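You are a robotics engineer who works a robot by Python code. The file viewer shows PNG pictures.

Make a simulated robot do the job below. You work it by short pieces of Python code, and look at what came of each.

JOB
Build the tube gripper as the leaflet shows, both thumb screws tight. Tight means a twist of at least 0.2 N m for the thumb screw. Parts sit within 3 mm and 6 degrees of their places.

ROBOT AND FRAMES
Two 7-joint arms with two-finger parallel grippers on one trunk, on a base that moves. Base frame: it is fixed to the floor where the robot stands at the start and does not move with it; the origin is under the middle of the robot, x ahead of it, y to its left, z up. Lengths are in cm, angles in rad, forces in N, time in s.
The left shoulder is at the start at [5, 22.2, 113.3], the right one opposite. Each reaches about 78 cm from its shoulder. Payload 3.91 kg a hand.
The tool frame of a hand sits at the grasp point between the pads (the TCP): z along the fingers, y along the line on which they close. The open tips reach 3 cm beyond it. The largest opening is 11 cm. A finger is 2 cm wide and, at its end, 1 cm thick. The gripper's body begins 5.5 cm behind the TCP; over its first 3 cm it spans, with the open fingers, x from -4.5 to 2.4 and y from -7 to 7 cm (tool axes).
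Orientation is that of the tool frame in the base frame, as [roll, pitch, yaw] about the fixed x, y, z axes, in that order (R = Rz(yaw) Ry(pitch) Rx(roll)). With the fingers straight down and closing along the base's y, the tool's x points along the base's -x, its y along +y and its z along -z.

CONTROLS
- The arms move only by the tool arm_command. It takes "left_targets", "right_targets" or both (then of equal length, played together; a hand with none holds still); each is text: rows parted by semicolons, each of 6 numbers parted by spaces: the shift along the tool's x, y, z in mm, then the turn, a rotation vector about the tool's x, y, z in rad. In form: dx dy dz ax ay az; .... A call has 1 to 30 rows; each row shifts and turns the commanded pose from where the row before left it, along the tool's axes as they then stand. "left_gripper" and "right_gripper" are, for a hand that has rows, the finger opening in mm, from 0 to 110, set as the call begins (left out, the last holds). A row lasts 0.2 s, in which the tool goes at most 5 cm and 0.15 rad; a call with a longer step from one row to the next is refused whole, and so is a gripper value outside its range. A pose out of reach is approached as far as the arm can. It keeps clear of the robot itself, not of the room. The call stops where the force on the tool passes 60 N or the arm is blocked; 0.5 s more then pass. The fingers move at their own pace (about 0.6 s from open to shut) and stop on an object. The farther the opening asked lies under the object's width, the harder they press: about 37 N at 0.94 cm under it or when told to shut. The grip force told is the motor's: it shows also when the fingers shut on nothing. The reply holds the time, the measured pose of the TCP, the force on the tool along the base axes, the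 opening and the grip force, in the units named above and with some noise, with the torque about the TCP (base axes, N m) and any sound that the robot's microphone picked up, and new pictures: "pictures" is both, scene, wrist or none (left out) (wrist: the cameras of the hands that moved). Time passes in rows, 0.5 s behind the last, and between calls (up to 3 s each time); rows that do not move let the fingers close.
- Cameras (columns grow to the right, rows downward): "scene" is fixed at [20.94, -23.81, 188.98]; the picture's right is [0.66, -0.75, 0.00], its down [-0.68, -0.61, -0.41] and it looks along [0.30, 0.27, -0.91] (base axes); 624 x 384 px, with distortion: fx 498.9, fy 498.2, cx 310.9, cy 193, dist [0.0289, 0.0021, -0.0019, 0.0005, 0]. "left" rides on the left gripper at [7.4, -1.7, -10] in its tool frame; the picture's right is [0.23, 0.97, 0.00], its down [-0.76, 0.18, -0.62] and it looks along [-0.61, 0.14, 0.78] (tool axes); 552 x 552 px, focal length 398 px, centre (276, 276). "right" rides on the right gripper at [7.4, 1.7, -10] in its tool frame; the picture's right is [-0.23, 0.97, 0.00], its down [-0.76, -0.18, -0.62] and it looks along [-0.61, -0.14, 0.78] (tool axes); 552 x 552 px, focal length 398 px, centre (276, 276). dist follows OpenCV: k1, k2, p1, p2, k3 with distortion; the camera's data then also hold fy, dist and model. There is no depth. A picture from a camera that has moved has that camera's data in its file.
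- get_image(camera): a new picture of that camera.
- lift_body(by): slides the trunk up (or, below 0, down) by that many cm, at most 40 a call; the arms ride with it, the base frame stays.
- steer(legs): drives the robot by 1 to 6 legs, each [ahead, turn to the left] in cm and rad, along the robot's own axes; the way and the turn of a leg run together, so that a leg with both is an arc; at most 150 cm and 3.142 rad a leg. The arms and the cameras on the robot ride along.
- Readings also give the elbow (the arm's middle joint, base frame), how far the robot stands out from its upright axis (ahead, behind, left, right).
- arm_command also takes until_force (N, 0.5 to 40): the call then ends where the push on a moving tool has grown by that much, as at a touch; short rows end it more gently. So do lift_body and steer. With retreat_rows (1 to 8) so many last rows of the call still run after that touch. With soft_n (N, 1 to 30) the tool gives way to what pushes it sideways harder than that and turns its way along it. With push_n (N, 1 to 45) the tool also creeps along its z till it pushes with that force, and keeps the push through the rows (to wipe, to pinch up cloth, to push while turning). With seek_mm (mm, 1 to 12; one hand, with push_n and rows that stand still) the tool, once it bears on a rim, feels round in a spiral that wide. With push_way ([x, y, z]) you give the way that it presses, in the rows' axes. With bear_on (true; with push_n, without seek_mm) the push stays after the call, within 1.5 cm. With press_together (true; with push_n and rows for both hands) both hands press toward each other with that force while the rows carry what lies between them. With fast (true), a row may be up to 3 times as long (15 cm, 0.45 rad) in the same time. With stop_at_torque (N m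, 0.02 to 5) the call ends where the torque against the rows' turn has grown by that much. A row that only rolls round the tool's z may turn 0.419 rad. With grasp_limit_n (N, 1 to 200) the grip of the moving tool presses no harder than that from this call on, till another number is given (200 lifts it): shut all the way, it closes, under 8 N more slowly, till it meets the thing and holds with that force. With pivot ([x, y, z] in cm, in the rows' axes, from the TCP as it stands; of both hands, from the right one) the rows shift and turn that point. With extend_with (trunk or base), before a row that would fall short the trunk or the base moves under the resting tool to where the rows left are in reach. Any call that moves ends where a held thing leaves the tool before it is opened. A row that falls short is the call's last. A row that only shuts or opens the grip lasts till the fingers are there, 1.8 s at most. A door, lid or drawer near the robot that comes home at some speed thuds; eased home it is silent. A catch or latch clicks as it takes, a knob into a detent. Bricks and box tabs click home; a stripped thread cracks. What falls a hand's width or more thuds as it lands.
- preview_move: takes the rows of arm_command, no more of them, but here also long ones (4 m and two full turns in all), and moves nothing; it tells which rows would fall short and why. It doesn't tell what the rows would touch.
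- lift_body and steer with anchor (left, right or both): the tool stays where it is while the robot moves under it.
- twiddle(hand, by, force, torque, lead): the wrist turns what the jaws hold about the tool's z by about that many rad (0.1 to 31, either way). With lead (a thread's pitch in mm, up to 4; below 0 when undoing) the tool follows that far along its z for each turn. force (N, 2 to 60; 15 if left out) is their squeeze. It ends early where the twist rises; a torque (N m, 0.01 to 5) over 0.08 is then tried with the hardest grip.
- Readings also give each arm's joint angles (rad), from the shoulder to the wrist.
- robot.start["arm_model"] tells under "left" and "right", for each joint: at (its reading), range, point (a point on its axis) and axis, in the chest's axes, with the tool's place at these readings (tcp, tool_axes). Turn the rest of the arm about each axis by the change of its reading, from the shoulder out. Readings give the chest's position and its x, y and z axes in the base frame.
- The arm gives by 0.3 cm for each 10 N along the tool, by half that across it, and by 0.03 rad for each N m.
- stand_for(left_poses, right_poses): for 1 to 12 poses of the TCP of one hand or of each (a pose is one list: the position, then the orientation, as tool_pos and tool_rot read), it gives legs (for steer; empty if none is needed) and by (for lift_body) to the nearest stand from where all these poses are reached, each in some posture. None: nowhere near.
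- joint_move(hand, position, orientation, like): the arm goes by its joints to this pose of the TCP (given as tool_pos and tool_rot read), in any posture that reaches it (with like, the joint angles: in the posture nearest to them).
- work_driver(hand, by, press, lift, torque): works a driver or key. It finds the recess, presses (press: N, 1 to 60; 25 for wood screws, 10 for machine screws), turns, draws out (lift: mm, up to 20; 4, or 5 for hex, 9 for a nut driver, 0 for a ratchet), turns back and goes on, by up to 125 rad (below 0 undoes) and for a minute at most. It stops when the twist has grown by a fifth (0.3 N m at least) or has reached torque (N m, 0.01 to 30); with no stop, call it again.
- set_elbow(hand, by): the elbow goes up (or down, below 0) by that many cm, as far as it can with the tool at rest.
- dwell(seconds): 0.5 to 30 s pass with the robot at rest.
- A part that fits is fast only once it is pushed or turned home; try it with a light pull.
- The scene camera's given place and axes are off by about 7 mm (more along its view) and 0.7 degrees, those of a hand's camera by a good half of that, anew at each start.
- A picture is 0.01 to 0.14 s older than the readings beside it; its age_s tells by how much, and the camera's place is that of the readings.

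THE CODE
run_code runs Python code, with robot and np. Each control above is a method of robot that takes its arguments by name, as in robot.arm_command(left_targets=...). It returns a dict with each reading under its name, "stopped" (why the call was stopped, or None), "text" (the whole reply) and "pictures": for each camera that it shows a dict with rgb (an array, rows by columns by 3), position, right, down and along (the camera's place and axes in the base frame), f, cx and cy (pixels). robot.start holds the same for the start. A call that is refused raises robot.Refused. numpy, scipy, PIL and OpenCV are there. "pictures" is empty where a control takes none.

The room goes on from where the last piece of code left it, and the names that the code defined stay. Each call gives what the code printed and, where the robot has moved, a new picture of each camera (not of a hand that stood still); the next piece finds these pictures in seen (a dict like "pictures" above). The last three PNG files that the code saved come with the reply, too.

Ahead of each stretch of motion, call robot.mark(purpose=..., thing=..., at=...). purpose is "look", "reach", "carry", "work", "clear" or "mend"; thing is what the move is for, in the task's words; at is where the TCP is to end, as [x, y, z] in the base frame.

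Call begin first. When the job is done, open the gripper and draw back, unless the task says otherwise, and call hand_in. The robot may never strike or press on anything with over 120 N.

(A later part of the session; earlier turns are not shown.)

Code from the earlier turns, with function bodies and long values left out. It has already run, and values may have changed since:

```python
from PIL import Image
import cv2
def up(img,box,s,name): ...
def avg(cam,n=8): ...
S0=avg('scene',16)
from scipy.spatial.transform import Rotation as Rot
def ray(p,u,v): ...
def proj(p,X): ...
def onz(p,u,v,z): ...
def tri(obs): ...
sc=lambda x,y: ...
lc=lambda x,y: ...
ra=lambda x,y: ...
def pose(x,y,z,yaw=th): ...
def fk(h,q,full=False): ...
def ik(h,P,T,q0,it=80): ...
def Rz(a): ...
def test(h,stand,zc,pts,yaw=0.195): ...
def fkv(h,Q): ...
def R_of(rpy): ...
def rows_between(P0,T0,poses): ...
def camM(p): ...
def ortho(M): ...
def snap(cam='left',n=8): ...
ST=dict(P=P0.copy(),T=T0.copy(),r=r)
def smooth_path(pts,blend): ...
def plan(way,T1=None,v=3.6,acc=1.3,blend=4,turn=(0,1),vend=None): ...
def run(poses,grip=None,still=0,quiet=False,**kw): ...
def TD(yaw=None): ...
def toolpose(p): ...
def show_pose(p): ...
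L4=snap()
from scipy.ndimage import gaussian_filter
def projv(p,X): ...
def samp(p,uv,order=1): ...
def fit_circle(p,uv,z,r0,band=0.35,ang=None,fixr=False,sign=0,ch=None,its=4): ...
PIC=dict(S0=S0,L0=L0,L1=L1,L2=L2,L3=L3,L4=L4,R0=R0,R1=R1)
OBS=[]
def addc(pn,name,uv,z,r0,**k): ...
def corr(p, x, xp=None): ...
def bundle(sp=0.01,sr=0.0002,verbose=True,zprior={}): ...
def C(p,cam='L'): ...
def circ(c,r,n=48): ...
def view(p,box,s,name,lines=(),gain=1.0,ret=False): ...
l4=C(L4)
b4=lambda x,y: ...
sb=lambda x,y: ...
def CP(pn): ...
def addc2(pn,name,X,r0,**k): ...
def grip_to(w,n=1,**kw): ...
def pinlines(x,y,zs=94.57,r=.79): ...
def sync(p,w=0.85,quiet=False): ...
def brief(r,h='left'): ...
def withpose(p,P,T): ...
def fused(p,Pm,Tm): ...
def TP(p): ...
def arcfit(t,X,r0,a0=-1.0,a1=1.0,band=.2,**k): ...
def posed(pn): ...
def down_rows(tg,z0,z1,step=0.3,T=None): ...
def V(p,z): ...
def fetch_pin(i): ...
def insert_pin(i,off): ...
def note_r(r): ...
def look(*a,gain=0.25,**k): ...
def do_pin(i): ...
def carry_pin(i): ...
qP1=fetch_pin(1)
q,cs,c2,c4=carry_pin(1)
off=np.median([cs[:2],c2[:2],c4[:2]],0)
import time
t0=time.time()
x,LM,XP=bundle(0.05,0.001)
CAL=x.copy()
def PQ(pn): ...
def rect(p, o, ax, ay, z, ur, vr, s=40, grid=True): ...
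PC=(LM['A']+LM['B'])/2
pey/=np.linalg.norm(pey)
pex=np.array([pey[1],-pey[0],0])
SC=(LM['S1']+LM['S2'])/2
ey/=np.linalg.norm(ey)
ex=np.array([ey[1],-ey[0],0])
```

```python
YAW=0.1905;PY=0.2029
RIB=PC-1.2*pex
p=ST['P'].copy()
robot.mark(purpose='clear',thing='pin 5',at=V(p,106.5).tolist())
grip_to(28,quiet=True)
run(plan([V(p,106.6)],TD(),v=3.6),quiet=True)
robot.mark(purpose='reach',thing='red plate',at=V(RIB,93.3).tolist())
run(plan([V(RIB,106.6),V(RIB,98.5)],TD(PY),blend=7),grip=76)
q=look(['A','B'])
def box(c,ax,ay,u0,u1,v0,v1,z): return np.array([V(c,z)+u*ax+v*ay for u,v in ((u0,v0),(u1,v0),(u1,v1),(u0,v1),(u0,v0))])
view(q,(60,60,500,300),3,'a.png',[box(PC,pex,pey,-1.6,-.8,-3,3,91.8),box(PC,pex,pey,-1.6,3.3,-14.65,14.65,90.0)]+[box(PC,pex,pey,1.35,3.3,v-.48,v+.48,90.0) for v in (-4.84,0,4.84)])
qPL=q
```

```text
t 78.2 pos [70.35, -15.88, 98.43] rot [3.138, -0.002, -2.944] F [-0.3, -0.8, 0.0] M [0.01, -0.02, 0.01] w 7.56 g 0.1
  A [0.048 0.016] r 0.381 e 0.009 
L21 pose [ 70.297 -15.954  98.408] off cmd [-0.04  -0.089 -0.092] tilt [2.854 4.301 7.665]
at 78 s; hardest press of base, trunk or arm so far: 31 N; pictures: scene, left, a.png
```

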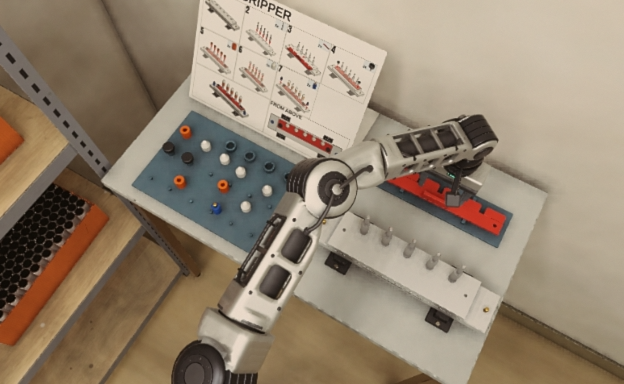

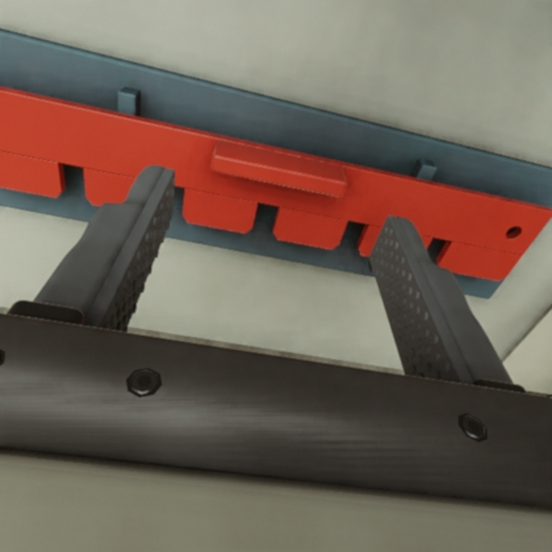

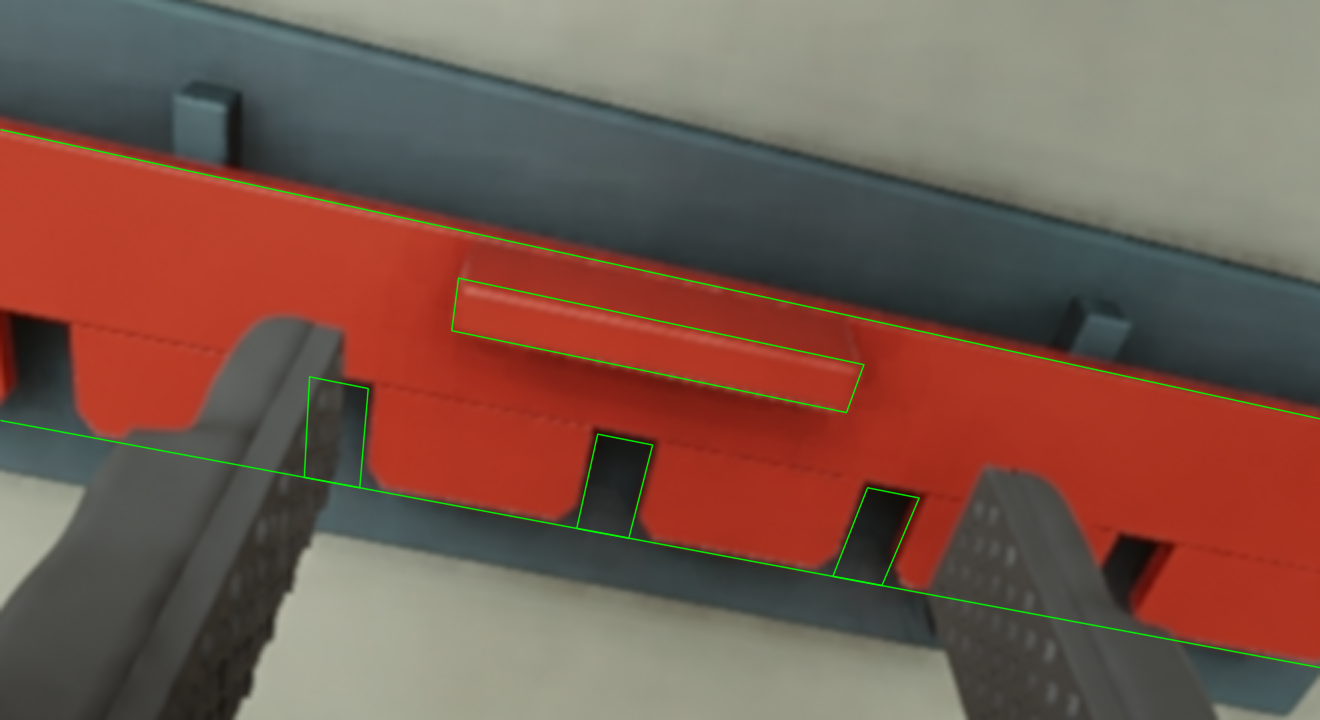

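```python
run(plan([V(RIB,96.5),V(RIB,93.3)],TD(PY),v=2))
r=grip_to(0)
qG=look([])
view(qG,(0,100,552,340),2.4,'a.png',[box(PC,pex,pey,-1.6,-.8,-3,3,91.8),box(PC,pex,pey,-1.6,3.3,-14.65,14.65,90.0)]+[box(PC,pex,pey,1.27,3.3,v-.53,v+.53,90.0) for v in (-9.68,-4.84,0,4.84,9.68)])
```

```text
t 79.5 pos [70.23, -15.81, 93.3] rot [-3.138, -0.001, -2.935] F [0.4, -0.5, 0.1] M [0.0, 0.04, -0.02] w 7.56 g 0.1
t 80.4 pos [70.22, -15.79, 93.31] rot [-3.138, 0.0, -2.935] F [1.2, -0.5, 0.1] M [0.0, 0.01, -0.04] w 5.94 g 36.6
   >> left_mean force: [-0.01, -0.28, 0.15]
L22 pose [ 70.28  -15.807  93.343] off cmd [-0.056  0.058  0.043] tilt [-4.417 -0.511 15.774]
at 80 s; hardest press of base, trunk or arm so far: 31 N; pictures: scene, left, a.png
```

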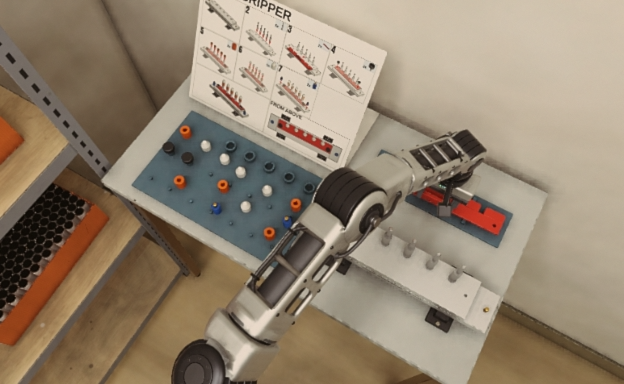

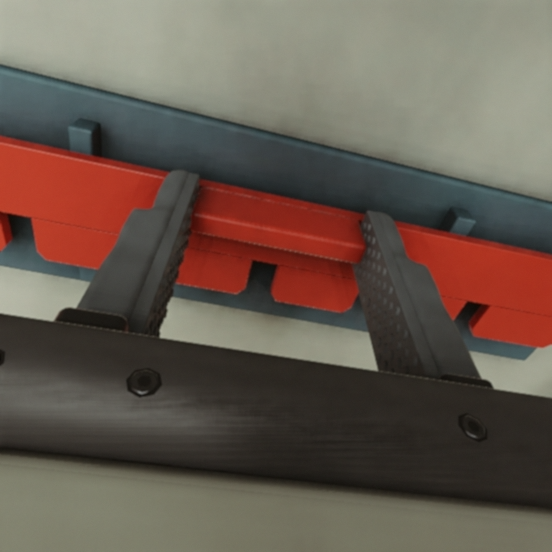

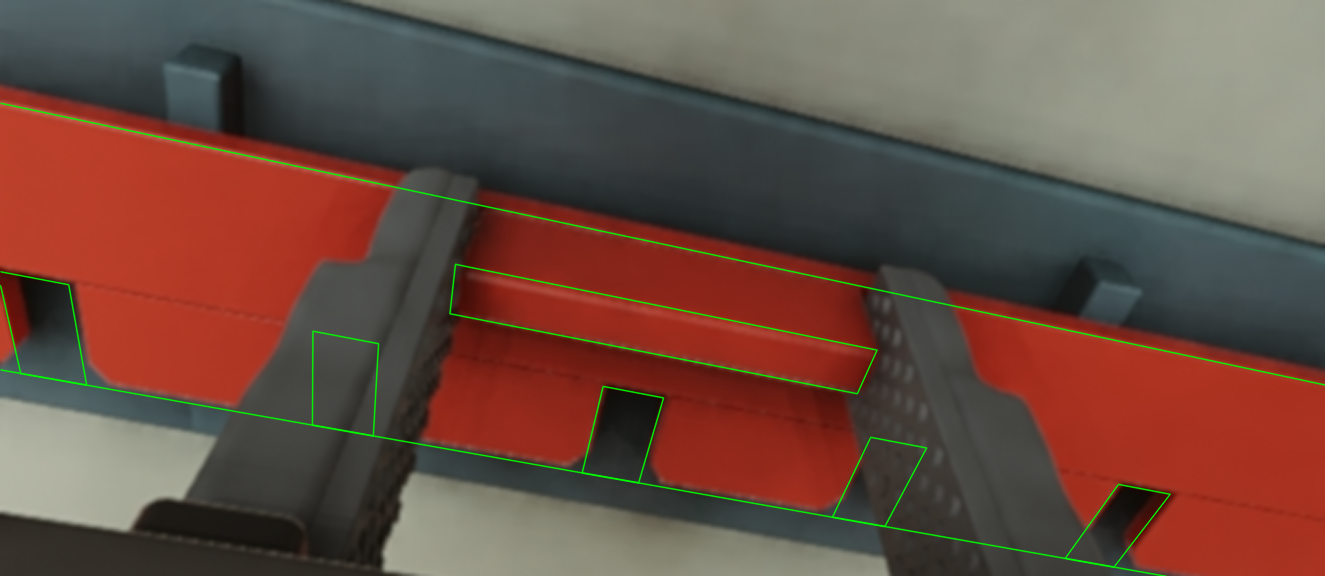

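```python
PLo=qG['T'].T@(PC-qG['P']);PLR=qG['T'].T@np.c_[pex,pey,[0,0,1]];print(PLo,PLR)
Tpl=TD()
tg=SC-3.2*ex-Tpl@PLo+[0,0,0.55+0.7];print(tg)
p=ST['P'].copy()
robot.mark(purpose='carry',thing='red plate',at=(tg-[0,0,.7]).tolist())
run(plan([V(p,108.6),V(tg,108.6),tg],Tpl,blend=[6,2.5],v=3.0,acc=0.9,turn=(.2,.7)))
qH=look(['S1','S2'])
def plate_lines(P,T):
    o=P+T@PLo;A_=T@PLR;f=lambda u0,u1,v0,v1,z:np.array([o+A_@[u,v,z] for u,v in ((u0,v0),(u1,v0),(u1,v1),(u0,v1),(u0,v0))])
    return [f(-1.6,-.8,-3,3,1.8),f(-1.6,3.3,-14.65,14.65,0)]+[f(1.27,3.3,v-.53,v+.53,0) for v in (-9.68,-4.84,0,4.84,9.68)]
view(qH,(0,100,552,380),2.4,'a.png',plate_lines(qH['P'],qH['T'])+[(circ(LM['H%d'%i],.83),(0,255,255)) for i in range(1,6)]+[(box(SC,ex,ey,-4.2,4.05,-14.8,14.8,SC[2]),(0,255,255))])
```

```text
[-1.245 -0.058  3.338] [[-1.    -0.003  0.   ]
 [-0.003  1.    -0.004]
 [-0.    -0.004 -1.   ]]
[ 49.255 -19.79   98.701]
t 84.4 pos [49.19, -19.79, 98.73] rot [3.139, -0.001, -2.953] F [0.5, 0.4, -2.5] M [-0.02, 0.04, -0.01] w 5.94 g 36.5
  S1 [ 0.046 -0.022] r 0.296 e 0.029 BAD
L23 pose [ 49.217 -19.775  98.747] off cmd [-0.038  0.016  0.045] tilt [ 3.248  2.125 -1.923]
at 84 s; hardest press of base, trunk or arm so far: 31 N; pictures: scene, left, a.png
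```

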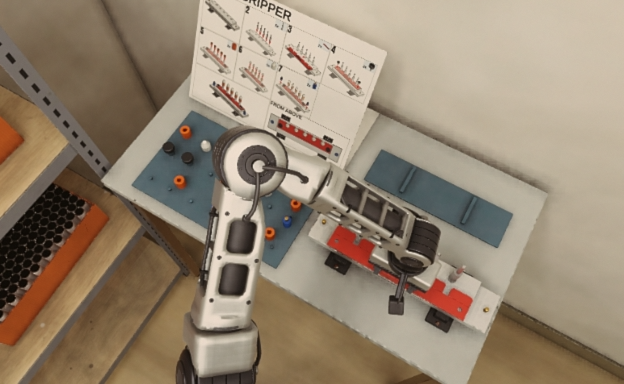

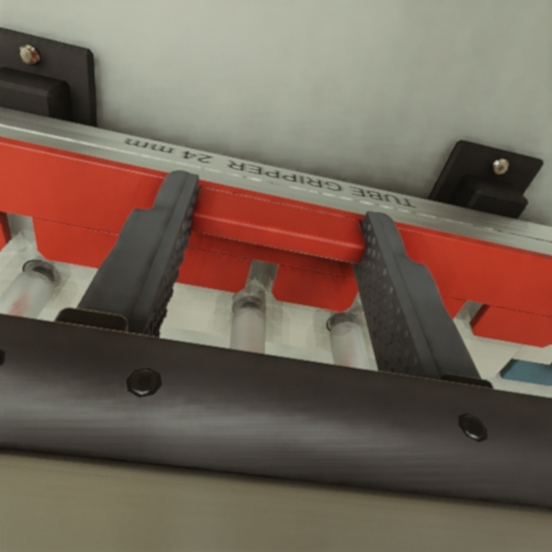

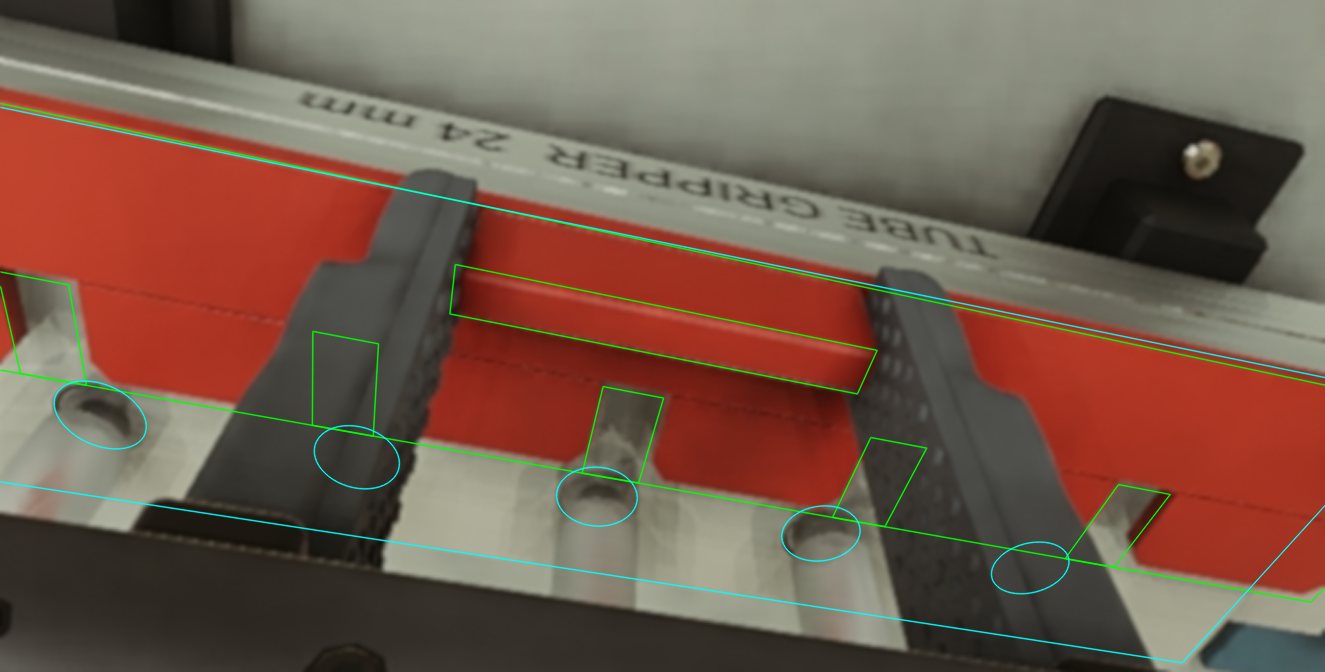

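```python
def edge_v(p,o,ax,ay,u,v0,band=.3,du=.3,ch=(1,-1,0)):
    vs=np.linspace(v0-band,v0+band,61);X=o+np.linspace(u-du,u+du,9)[:,None,None]*ax+vs[None,:,None]*ay
    I=samp(p,projv(p,X.reshape(-1,3)).reshape(9,61,2),3).mean(0)@np.array(ch,float)
    g=np.abs(np.gradient(gaussian_filter(I,1.5)));k=g.argmax();w=np.clip(g-g[k]*.6,0,None);return (vs*w).sum()/w.sum()
o=qH['P']+qH['T']@PLo;A_=qH['T']@PLR
print('plate origin',(o-SC)@ex,(o-SC)@ey,o[2]-SC[2],'axes',A_[:,1]@ex,A_[2,1],A_[2,0])
print('slot3',[edge_v(qH,o,A_[:,0],A_[:,1],2.1,v) for v in (-.53,.53)],'slot5 inner',edge_v(qH,o,A_[:,0],A_[:,1],2.1,-9.68+.53),'slot1 inner',edge_v(qH,o,A_[:,0],A_[:,1],1.8,9.68-.53))
print('far edge',[(v,round(edge_v(qH,o,A_[:,1],A_[:,0],v,3.3,du=.4),3)) for v in (-7.8,-2.2,2,3,11.8)])
print('near edge',[(v,round(edge_v(qH,o,A_[:,1],A_[:,0],v,-1.85,du=.4),3)) for v in (-7.5,-5.5,0,6,10)])
print('pin3 body',[edge_v(qH,V(LM['H3'],95.6),ex,ey,0,v,band=.25,du=.1,ch=(1,1,1)) for v in (-.8,.8)])
for i in (5,3,2):
    X=LM['H%d'%i];print(i,fit_circle(qH,projv(qH,X)[0],X[2],.83,band=.15,ang=np.linspace(2.3,4.4,30),fixr=True,sign=1)[1]-X)
Image.fromarray(np.vstack([rect(qH,SC,ex,ey,SC[2],(-1,4),(-12,12),s=55),rect(qH,SC,ex,ey,o[2],(-3,2),(-12,12),s=55)])).save('a.png')
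```

```text
plate origin -3.23965353056528 0.03239627762416277 1.2934469301390976 axes 0.005305550993417658 0.008017191800836968 -0.0011328177341599363
slot3 [np.float64(-0.5259935201333158), np.float64(0.630998852025636)] slot5 inner -9.021321353969196 slot1 inner 9.155659212487759
far edge [(-7.8, np.float64(3.144)), (-2.2, np.float64(3.136)), (2, np.float64(3.136)), (3, np.float64(3.139)), (11.8, np.float64(3.145))]
near edge [(-7.5, np.float64(-1.843)), (-5.5, np.float64(-1.833)), (0, np.float64(-1.83)), (6, np.float64(-1.837)), (10, np.float64(-1.816))]
pin3 body [np.float64(-0.7493012331408261), np.float64(0.8887440599388156)]
5 [0.049 0.01  0.   ]
3 [0.056 0.134 0.   ]
2 [0.075 0.095 0.   ]
at 84 s; hardest press of base, trunk or arm so far: 31 N; pictures: a.png
```

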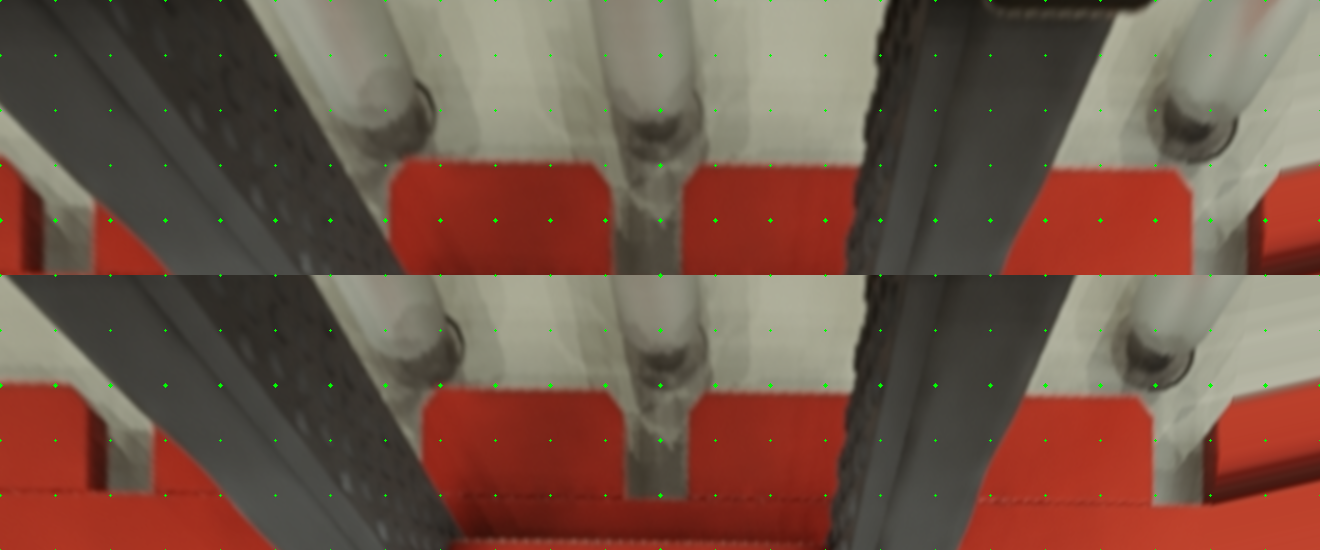

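```python
Tpl=Rot.from_rotvec(-0.006*ex+[0,0,0.004]).as_matrix()@ST['T']
p=ST['P'].copy();tg=p+0.45*ex-0.02*ey
rows=[(V(p+(tg-p)*min(1,(k+1)/3),p[2]-0.15*(k+1)),Tpl) for k in range(7)]
r=run(rows,until_force=4)
qD=look([])
o=qD['P']+qD['T']@PLo;A_=qD['T']@PLR
print('plate origin',(o-SC)@ex,(o-SC)@ey,o[2]-SC[2],'axes',A_[:,1]@ex,A_[2,1],A_[2,0])
view(qD,(0,100,552,380),2.4,'a.png',plate_lines(qD['P'],qD['T'])+[(circ(LM['H%d'%i],.83),(0,255,255)) for i in range(1,6)])
```

```text
t 86.5 pos [49.75, -19.72, 97.89] rot [-3.137, 0.004, -2.953] F [1.0, 0.5, 0.9] M [-0.02, 0.05, -0.03] w 5.94 g 36.8
   >> stopped in row 7 (left hand): the force on the tool changed by as much as was asked; the commanded pose now lies on the row's line, as far along as the tool got
L24 pose [ 49.746 -19.766  97.933] off cmd [-0.004 -0.046  0.043] tilt [-4.301 -3.118 -1.457]
plate origin -2.7056069501071476 -0.08722082449033366 0.48443311385254617 axes 0.00482630075639824 -0.000371873907677672 0.0026207058153476432
at 86 s; hardest press of base, trunk or arm so far: 31 N; pictures: scene, left, a.png
```

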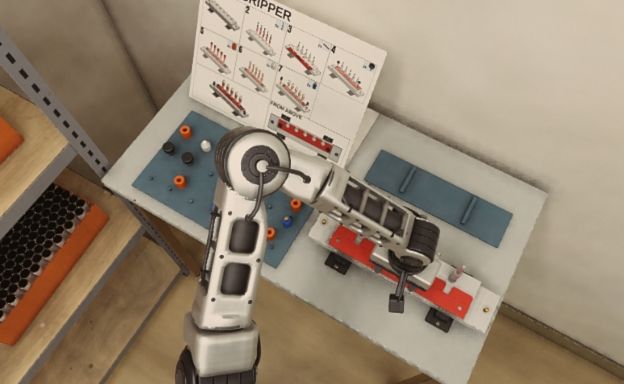

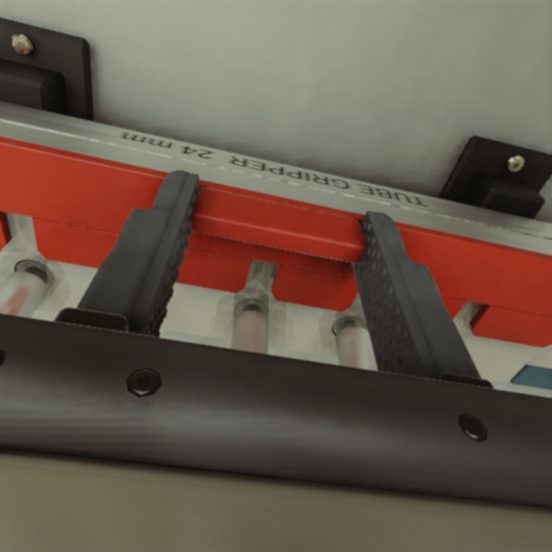

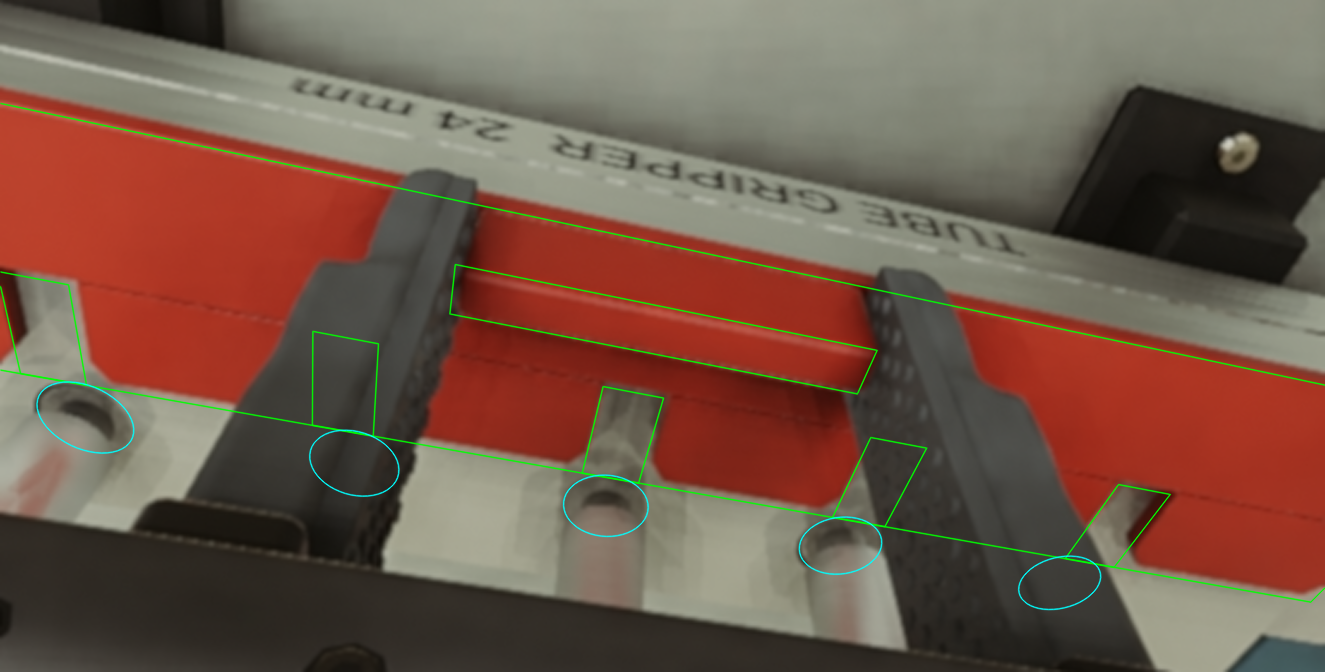

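```python
p=ST['P'].copy()
robot.mark(purpose='work',thing='red plate',at=(p+2.72*ex).tolist())
ds=[.25,.6,.95,1.3,1.65,2.0,2.25,2.45,2.6,2.75,2.9,3.05,3.2]
rows=[(p+d*ex+0.03*ey-[0,0,0.03],ST['T']) for d in ds]
r=run(rows,until_force=9)
qE=look([])
o=qE['P']+qE['T']@PLo;A_=qE['T']@PLR
print('plate origin',(o-SC)@ex,(o-SC)@ey,o[2]-SC[2],'axes',A_[:,1]@ex,A_[2,1],A_[2,0])
view(qE,(0,100,552,380),2.4,'a.png',plate_lines(qE['P'],qE['T'])+[(circ(LM['H%d'%i],.83),(0,255,255)) for i in range(1,6)])
sE=C(snap('scene',8),'S');view(sE,(300,190,510,340),6,'b.png')
```

```text
t 89.3 pos [52.6, -19.13, 98.06] rot [-3.137, -0.004, -2.947] F [-5.7, -2.3, 0.7] M [-0.04, 0.11, 0.11] w 5.94 g 37.2
L25 pose [ 52.563 -19.138  97.993] off cmd [-0.32  -0.007  0.091] tilt [-4.847  4.431  3.9  ]
plate origin 0.1541124246534607 0.005927087640689998 0.5356821647073673 axes -0.0005130938449352704 0.0005040267089929319 -0.004909075197829069
at 89 s; hardest press of base, trunk or arm so far: 31 N; pictures: scene, left, a.png, b.png
```

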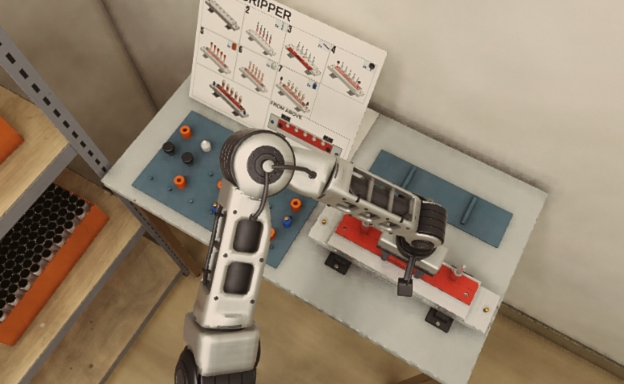

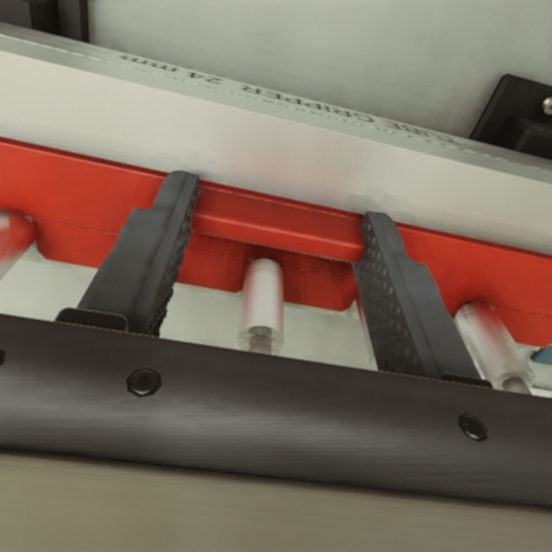

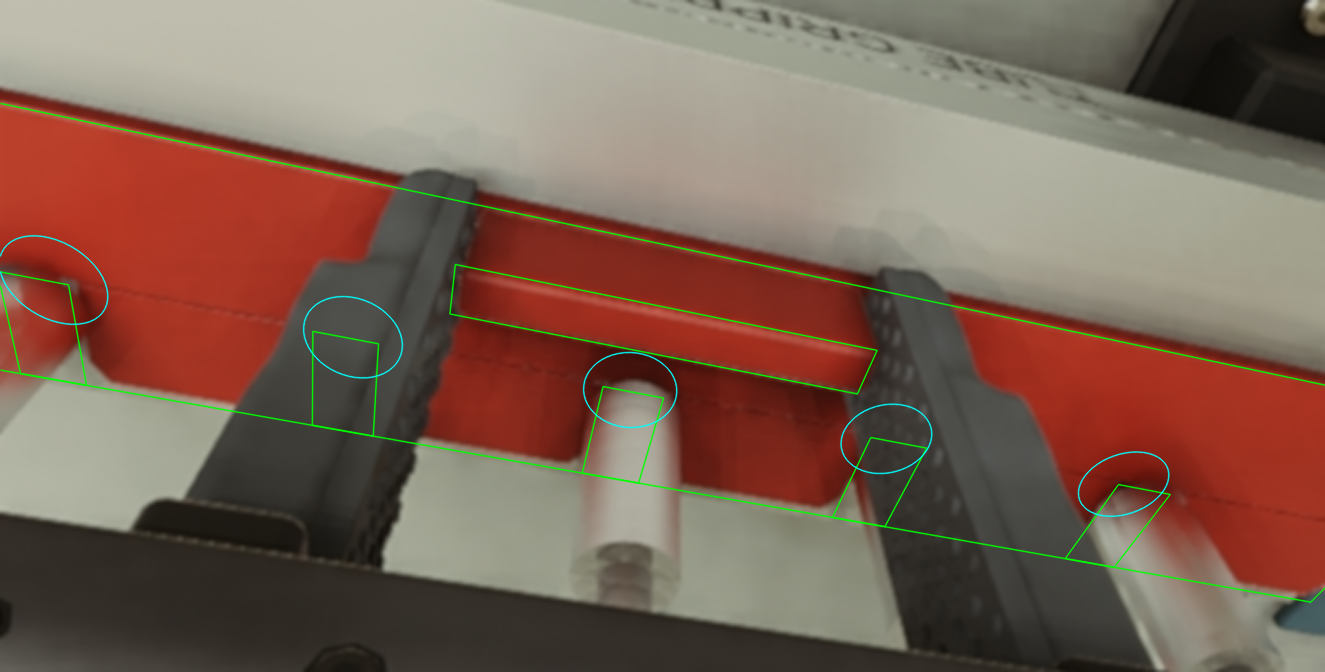

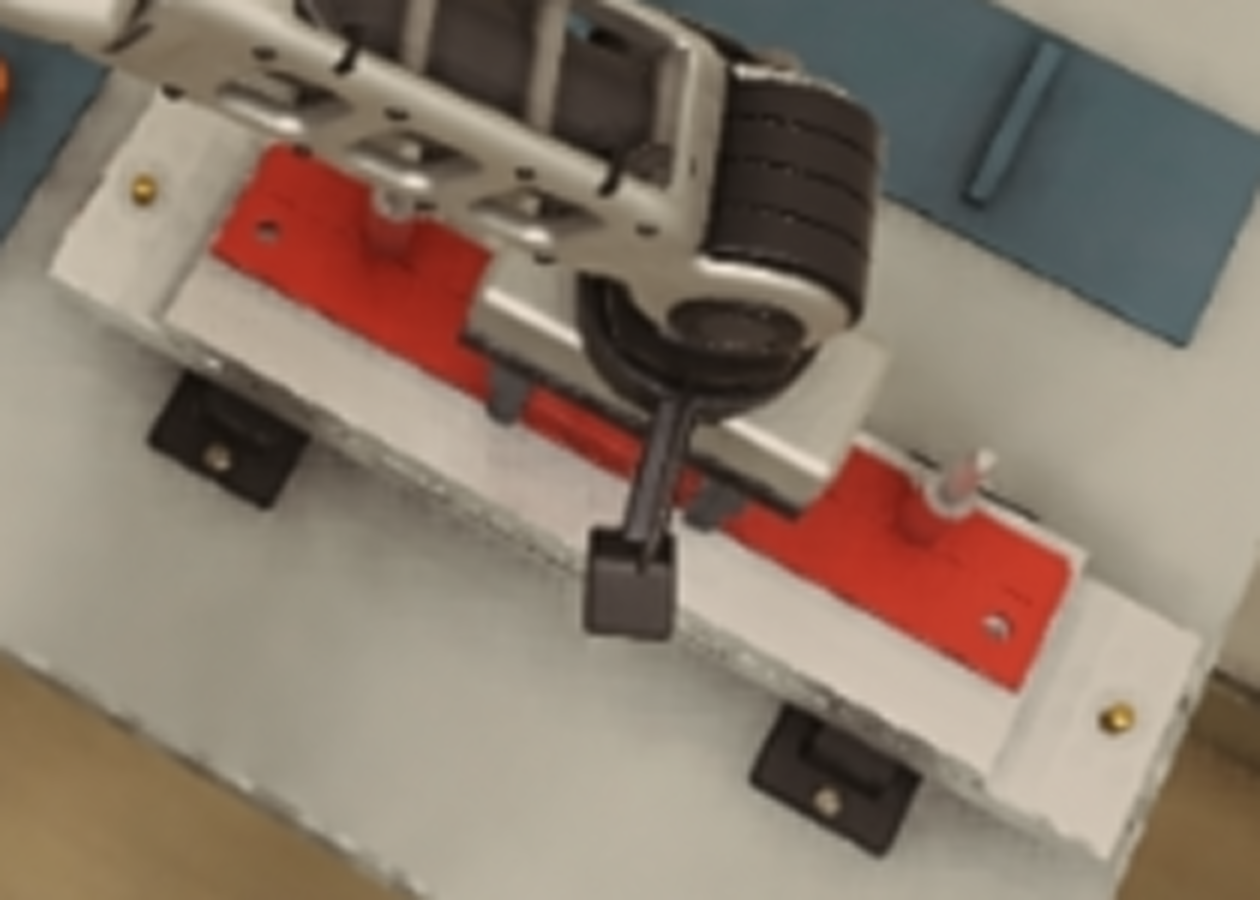

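```python
sE=C(snap('scene',16),'S')
def hole_in_plate(p,X):
    u,c,rr,e=fit_circle(p,projv(p,X)[0],X[2],.36,band=.25,sign=-1,ch=[1,-1,0]);return c,rr,e
for n in ('S1','S2'):
    X=LM[n]+[0,0,.5];c,rr,e=hole_in_plate(sE,X)
    u=[o_[2] for o_ in OBS if o_[0]=='S0' and o_[1]==n][0];c0=onz(sE,*u,LM[n][2])
    print(n,'u,v of plate hole',(c-X)@ex,(c-X)@ey,rr,e,' scene bias',(c0-LM[n])@ex,(c0-LM[n])@ey)
s0=C(S0,'S')
for n in 'AB':
    c,rr,e=hole_in_plate(s0,LM[n]);print(n,'same method at its old place',(c-LM[n])@ex,(c-LM[n])@ey,rr)
Image.fromarray(np.hstack([rect(sE,LM[n],ex,ey,LM[n][2]+.5,(-2,2),(-2,2),s=120) for n in ('S1','S2')])).save('a.png')
print('near edge now',[(v,round(edge_v(qE,V(SC,SC[2]),ey,ex,v,-1.5,du=.4),3)) for v in (-7,-5.5,0,6,9)])
print('block edge now',[(v,round(edge_v(qE,V(SC,SC[2]),ey,ex,v,-4.2,du=.4,ch=(1,1,1)),3)) for v in (-6,-3,0,6,8)])
l4=PQ('L4');print('block edge L4',[(v,round(edge_v(l4,V(SC,SC[2]),ey,ex,v,-4.2,du=.4,ch=(1,1,1)),3)) for v in (1,3,6,8)])
print('near edge at rest (bottom)',[(v,round(edge_v(qPL,V(PC,PC[2]-.5),pey,pex,v,-1.6,du=.4),3)) for v in (-8.5,-5.5,0,6,10)])
```

```text
S1 u,v of plate hole -0.68915726087392 -0.09018843652634456 0.7284970893810973 0.011173098462223089  scene bias 0.003680832627704074 0.008188332778111916
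S2 u,v of plate hole -0.7129407965685105 -0.4706799905968445 0.8807153853832684 0.014302317673342732  scene bias 0.011086556250445917 0.0004940518819854526
code18:25: RuntimeWarning: divide by zero encountered in divide
  E=c[:2]+D[:,:2]*re[:,None];w=np.sqrt(np.clip(a1/np.median(a1),0,1.2))
code18:25: RuntimeWarning: invalid value encountered in divide
  E=c[:2]+D[:,:2]*re[:,None];w=np.sqrt(np.clip(a1/np.median(a1),0,1.2))
Traceback (most recent call last):
  File "code40", line 11, in <module>
    c,rr,e=hole_in_plate(s0,LM[n]);print(n,'same method at its old place',(c-LM[n])@ex,(c-LM[n])@ey,rr)
           ~~~~~~~~~~~~~^^^^^^^^^^
  File "code40", line 4, in hole_in_plate
    u,c,rr,e=fit_circle(p,projv(p,X)[0],X[2],.36,band=.25,sign=-1,ch=[1,-1,0]);return c,rr,e
             ~~~~~~~~~~^^^^^^^^^^^^^^^^^^^^^^^^^^^^^^^^^^^^^^^^^^^^^^^^^^^^^^^
  File "code18", line 26, in fit_circle
    so=least_squares(lambda x:w*(np.linalg.norm(E-x[:2],axis=1)-(r0 if fixr else x[2])),[c[0],c[1],r],loss='cauchy',f_scale=0.02)
ValueError: Residuals are not finite in the initial point.
at 89 s; hardest press of base, trunk or arm so far: 31 N; pictures: none, as the robot has not moved
```

```python
def hole_in_plate(p,X):
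    u,c,rr,e=fit_circle(p,projv(p,X)[0],X[2],.36,band=.25,sign=1,ch=[1,-1,0]);return c,rr,e
for n in ('S1','S2'):
    X=LM[n]+[0,0,.5];c,rr,e=hole_in_plate(sE,X)
    print(n,'u,v of plate hole',(c-X)@ex,(c-X)@ey,rr,e)
s0=C(S0,'S')
for n in 'AB':
    c,rr,e=hole_in_plate(s0,LM[n]);print(n,'same method at its old place',(c-LM[n])@ex,(c-LM[n])@ey,rr)
Image.fromarray(np.hstack([rect(sE,LM[n],ex,ey,LM[n][2]+.5,(-2,2),(-2,2),s=120) for n in ('S1','S2')])).save('a.png')
print('near edge now',[(v,round(edge_v(qE,V(SC,SC[2]),ey,ex,v,-1.5,du=.4),3)) for v in (-7,-5.5,0,6,9)])
print('block edge now',[(v,round(edge_v(qE,V(SC,SC[2]),ey,ex,v,-4.2,du=.4,ch=(1,1,1)),3)) for v in (-6,-3,0,6,8)])
l4=PQ('L4');print('block edge L4',[(v,round(edge_v(l4,V(SC,SC[2]),ey,ex,v,-4.2,du=.4,ch=(1,1,1)),3)) for v in (1,3,6,8)])
print('near edge at rest (bottom)',[(v,round(edge_v(qPL,V(PC,PC[2]-.5),pey,pex,v,-1.6,du=.4),3)) for v in (-8.5,-5.5,0,6,10)])
```

```text
S1 u,v of plate hole 0.10328042133869818 0.01879897701896657 0.35127961776311983 0.0021910298310926475
S2 u,v of plate hole 0.10655490185845347 0.05600727321261632 0.3502810411721471 0.005410062123683914
A same method at its old place -0.03733716639287793 -0.02367708680664016 0.3545535767099706
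B same method at its old place -0.027127557537093273 0.004256269551079858 0.3394780077158824
near edge now [(-7, np.float64(-1.384)), (-5.5, np.float64(-1.383)), (0, np.float64(-1.389)), (6, np.float64(-1.39)), (9, np.float64(-1.386))]
block edge now [(-6, np.float64(-4.211)), (-3, np.float64(-4.213)), (0, np.float64(-4.221)), (6, np.float64(-4.213)), (8, np.float64(-4.214))]
block edge L4 [(1, np.float64(-4.203)), (3, np.float64(-4.288)), (6, np.float64(-4.23)), (8, np.float64(-4.207))]
near edge at rest (bottom) [(-8.5, np.float64(-1.582)), (-5.5, np.float64(-1.583)), (0, np.float64(-1.584)), (6, np.float64(-1.581)), (10, np.float64(-1.571))]
at 89 s; hardest press of base, trunk or arm so far: 31 N; pictures: a.png
```

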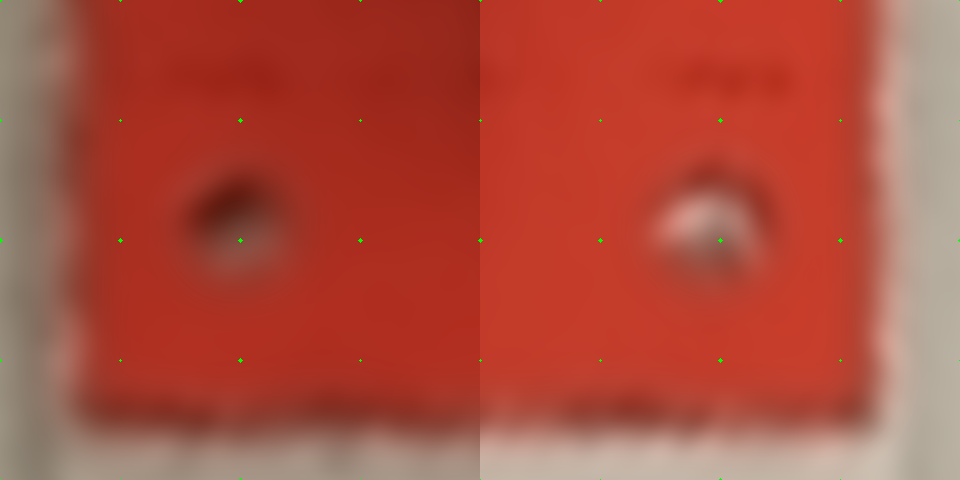

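```python
p=ST['P'].copy()
r=run([(p-d*ex,ST['T']) for d in (.2,.4,.52)])
def plate_check():
    q=look([]);s=C(snap('scene',16),'S')
    o=q['P']+q['T']@PLo;A_=q['T']@PLR
    print('plate origin',(o-SC)@ex,(o-SC)@ey,o[2]-SC[2],'axes',A_[:,1]@ex,A_[2,1],A_[2,0])
    for n in ('S1','S2'):
        X=LM[n]+[0,0,.5];c,rr,e=hole_in_plate(s,X);print(n,'u,v of plate hole',(c-X)@ex,(c-X)@ey,rr,e)
    print('near edge now',[(v,round(edge_v(q,V(SC,SC[2]),ey,ex,v,-1.55,du=.4),3)) for v in (-7,-5.5,0,6,9)])
    print('block edge now',[(v,round(edge_v(q,V(SC,SC[2]),ey,ex,v,-4.2,du=.4,ch=(1,1,1)),3)) for v in (-6,-3,0,6,8)])
    Image.fromarray(np.hstack([rect(s,LM[n],ex,ey,LM[n][2]+.5,(-2,2),(-2,2),s=120) for n in ('S1','S2')])).save('a.png')
plate_check()
```

```text
t 90.5 pos [52.34, -19.14, 97.94] rot [-3.138, 0.001, -2.95] F [-0.1, -0.1, -0.2] M [0.11, 0.03, -0.01] w 5.94 g 36.6
L26 pose [ 52.342 -19.178  97.975] off cmd [ 0.29   0.058 -0.018] tilt [-3.521 -0.982  1.118]
plate origin -0.051511322421802244 0.005792863425371554 0.524670360783702 axes 0.002255282042928863 0.0007900832760487565 0.0006622872141043075
S1 u,v of plate hole -0.11608693291610284 0.017584825823391905 0.3733798078716105 0.004431965492970083
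S2 u,v of plate hole -0.1803582281708762 0.05969307657487319 0.3472892727534667 0.0016055729300124332
near edge now [(-7, np.float64(-1.616)), (-5.5, np.float64(-1.612)), (0, np.float64(-1.604)), (6, np.float64(-1.584)), (9, np.float64(-1.556))]
block edge now [(-6, np.float64(-4.182)), (-3, np.float64(-4.183)), (0, np.float64(-4.189)), (6, np.float64(-4.176)), (8, np.float64(-4.174))]
at 91 s; hardest press of base, trunk or arm so far: 31 N; pictures: scene, a.png
```

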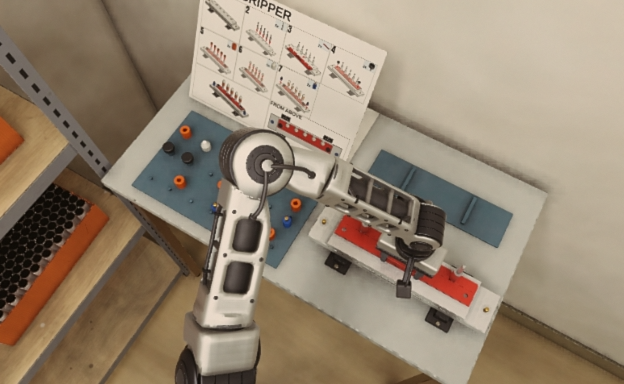

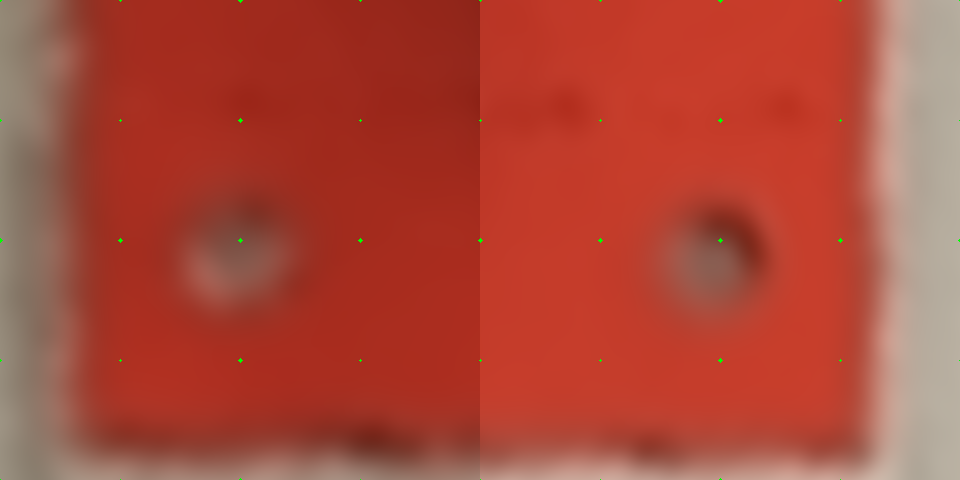

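```python
p=ST['P'].copy()
r=run([(p+0.085*ex-0.03*ey,Rz(0.003)@ST['T'])])
plate_check()
```

```text
t 91.0 pos [52.41, -19.28, 97.86] rot [-3.138, 0.0, -2.95] F [0.0, 0.3, -0.6] M [-0.13, 0.06, -0.03] w 5.94 g 37.1
L27 pose [ 52.513 -19.317  97.956] off cmd [ 0.081 -0.126 -0.019] tilt [-4.57  -1.061  1.165]
plate origin 0.0892052233666276 -0.16662945427558548 0.5056485020552941 axes 0.0022084955674270567 -0.0002549553442608849 0.0005438226611880024
S1 u,v of plate hole -0.004301863362838223 -0.03266552496731714 0.3627781951133485 0.00662229758613372
S2 u,v of plate hole -0.052781236039797175 0.025214053040188963 0.3479709815723954 0.004991808217476449
near edge now [(-7, np.float64(-1.48)), (-5.5, np.float64(-1.475)), (0, np.float64(-1.47)), (6, np.float64(-1.456)), (9, np.float64(-1.437))]
block edge now [(-6, np.float64(-4.15)), (-3, np.float64(-4.156)), (0, np.float64(-4.161)), (6, np.float64(-4.152)), (8, np.float64(-4.152))]
at 91 s; hardest press of base, trunk or arm so far: 31 N; pictures: scene, a.png
```

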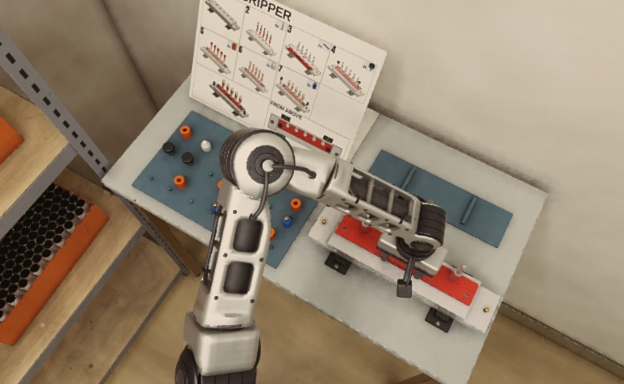

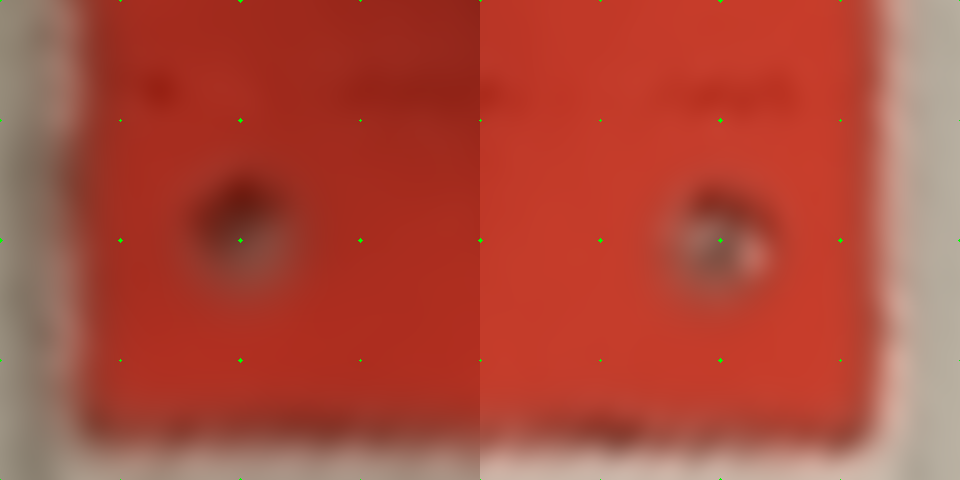

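```python
def CP(pn): return PQ(pn)
K0={'K1':np.array([41.0,36.7,91.0]),'K2':np.array([42.1,31.5,91.0])}
for n,X in K0.items():
    ob=[]
    for pn in ('L0','L1','S0'):
        p=PQ(pn);uv={'L0':{'K1':(300.7,99),'K2':(244.5,97)},'L1':{'K1':(297.5,84),'K2':(248,82)},'S0':{'K1':(168.2,147.6),'K2':(187.4,157.6)}}[pn][n]
        u,c,rr,e=fit_circle(p,uv,91,1.1,band=.25,sign=1,ch=[-1,.3,1]);ob.append((p,*u));print(n,pn,c,rr,e)
    K0[n],e=tri(ob);print(n,K0[n],e)
t4=TP(L4)
def onx(t,u,v,xx):
    o,d=ray(t,u,v);return o+d*(xx-o[0])/d[0]
for uv in [(243.7,184.5),(214,187),(204.5,220),(190.8,220),(181,245),(160,318),(223,345),(357,247),(378.5,257),(391,290),(417,368)]: print(uv,onx(t4,*uv,.95))
for uv in [(143,328),(207,332),(372,367),(427,374)]: print('mount',uv,onx(t4,*uv,1.1),onx(t4,*uv,1.4))
Image.fromarray(np.hstack([view(PQ('L18'),(400,0,552,80),5,'',gain=2,ret=True),view(PQ('S0'),(155,135,205,175),10,'',gain=1.5,ret=True)])).save('a.png')
view(PQ('L15'),(0,0,552,260),2.4,'b.png')
```

```text
K1 L0 [41.224 36.645 91.   ] 1.3457415535952695 0.028622940266936688
K1 L1 [41.217 36.633 91.   ] 1.3355209732859485 0.025158126365509143
K1 S0 [41.207 36.785 91.   ] 1.4637488751075007 0.03983475594645455
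K1 [41.152 36.609 91.29 ] [0.0, 0.01, 0.01]
K2 L0 [42.223 31.518 91.   ] 1.3378230679800014 0.025919649090954705
K2 L1 [42.204 31.515 91.   ] 1.324627772345627 0.02365644606965539
K2 S0 [42.228 31.682 91.   ] 1.4602403193035218 0.06517201505473466
K2 [42.151 31.522 91.281] [0.0, 0.01, 0.01]
(243.7, 184.5) [ 0.95  -1.495  2.96 ]
(214, 187) [ 0.95  -2.448  2.33 ]
(204.5, 220) [ 0.95  -2.459  0.21 ]
(190.8, 220) [ 0.95  -2.829  0.069]
(181, 245) [ 0.95  -2.867 -1.206]
(160, 318) [ 0.95  -2.8   -3.871]
(223, 345) [ 0.95  -1.433 -4.334]
(357, 247) [0.95  2.222 0.372]
(378.5, 257) [0.95  2.859 0.046]
(391, 290) [ 0.95   2.902 -1.48 ]
(417, 368) [ 0.95   2.886 -4.14 ]
mount (143, 328) [ 1.1   -3.027 -4.346] [ 1.4   -2.964 -4.613]
mount (207, 332) [ 1.1   -1.796 -4.19 ] [ 1.4   -1.794 -4.465]
mount (372, 367) [ 1.1    1.706 -4.441] [ 1.4    1.536 -4.703]
mount (427, 374) [ 1.1   2.97 -4.4 ] [ 1.4    2.738 -4.665]
at 91 s; hardest press of base, trunk or arm so far: 31 N; pictures: a.png, b.png
```

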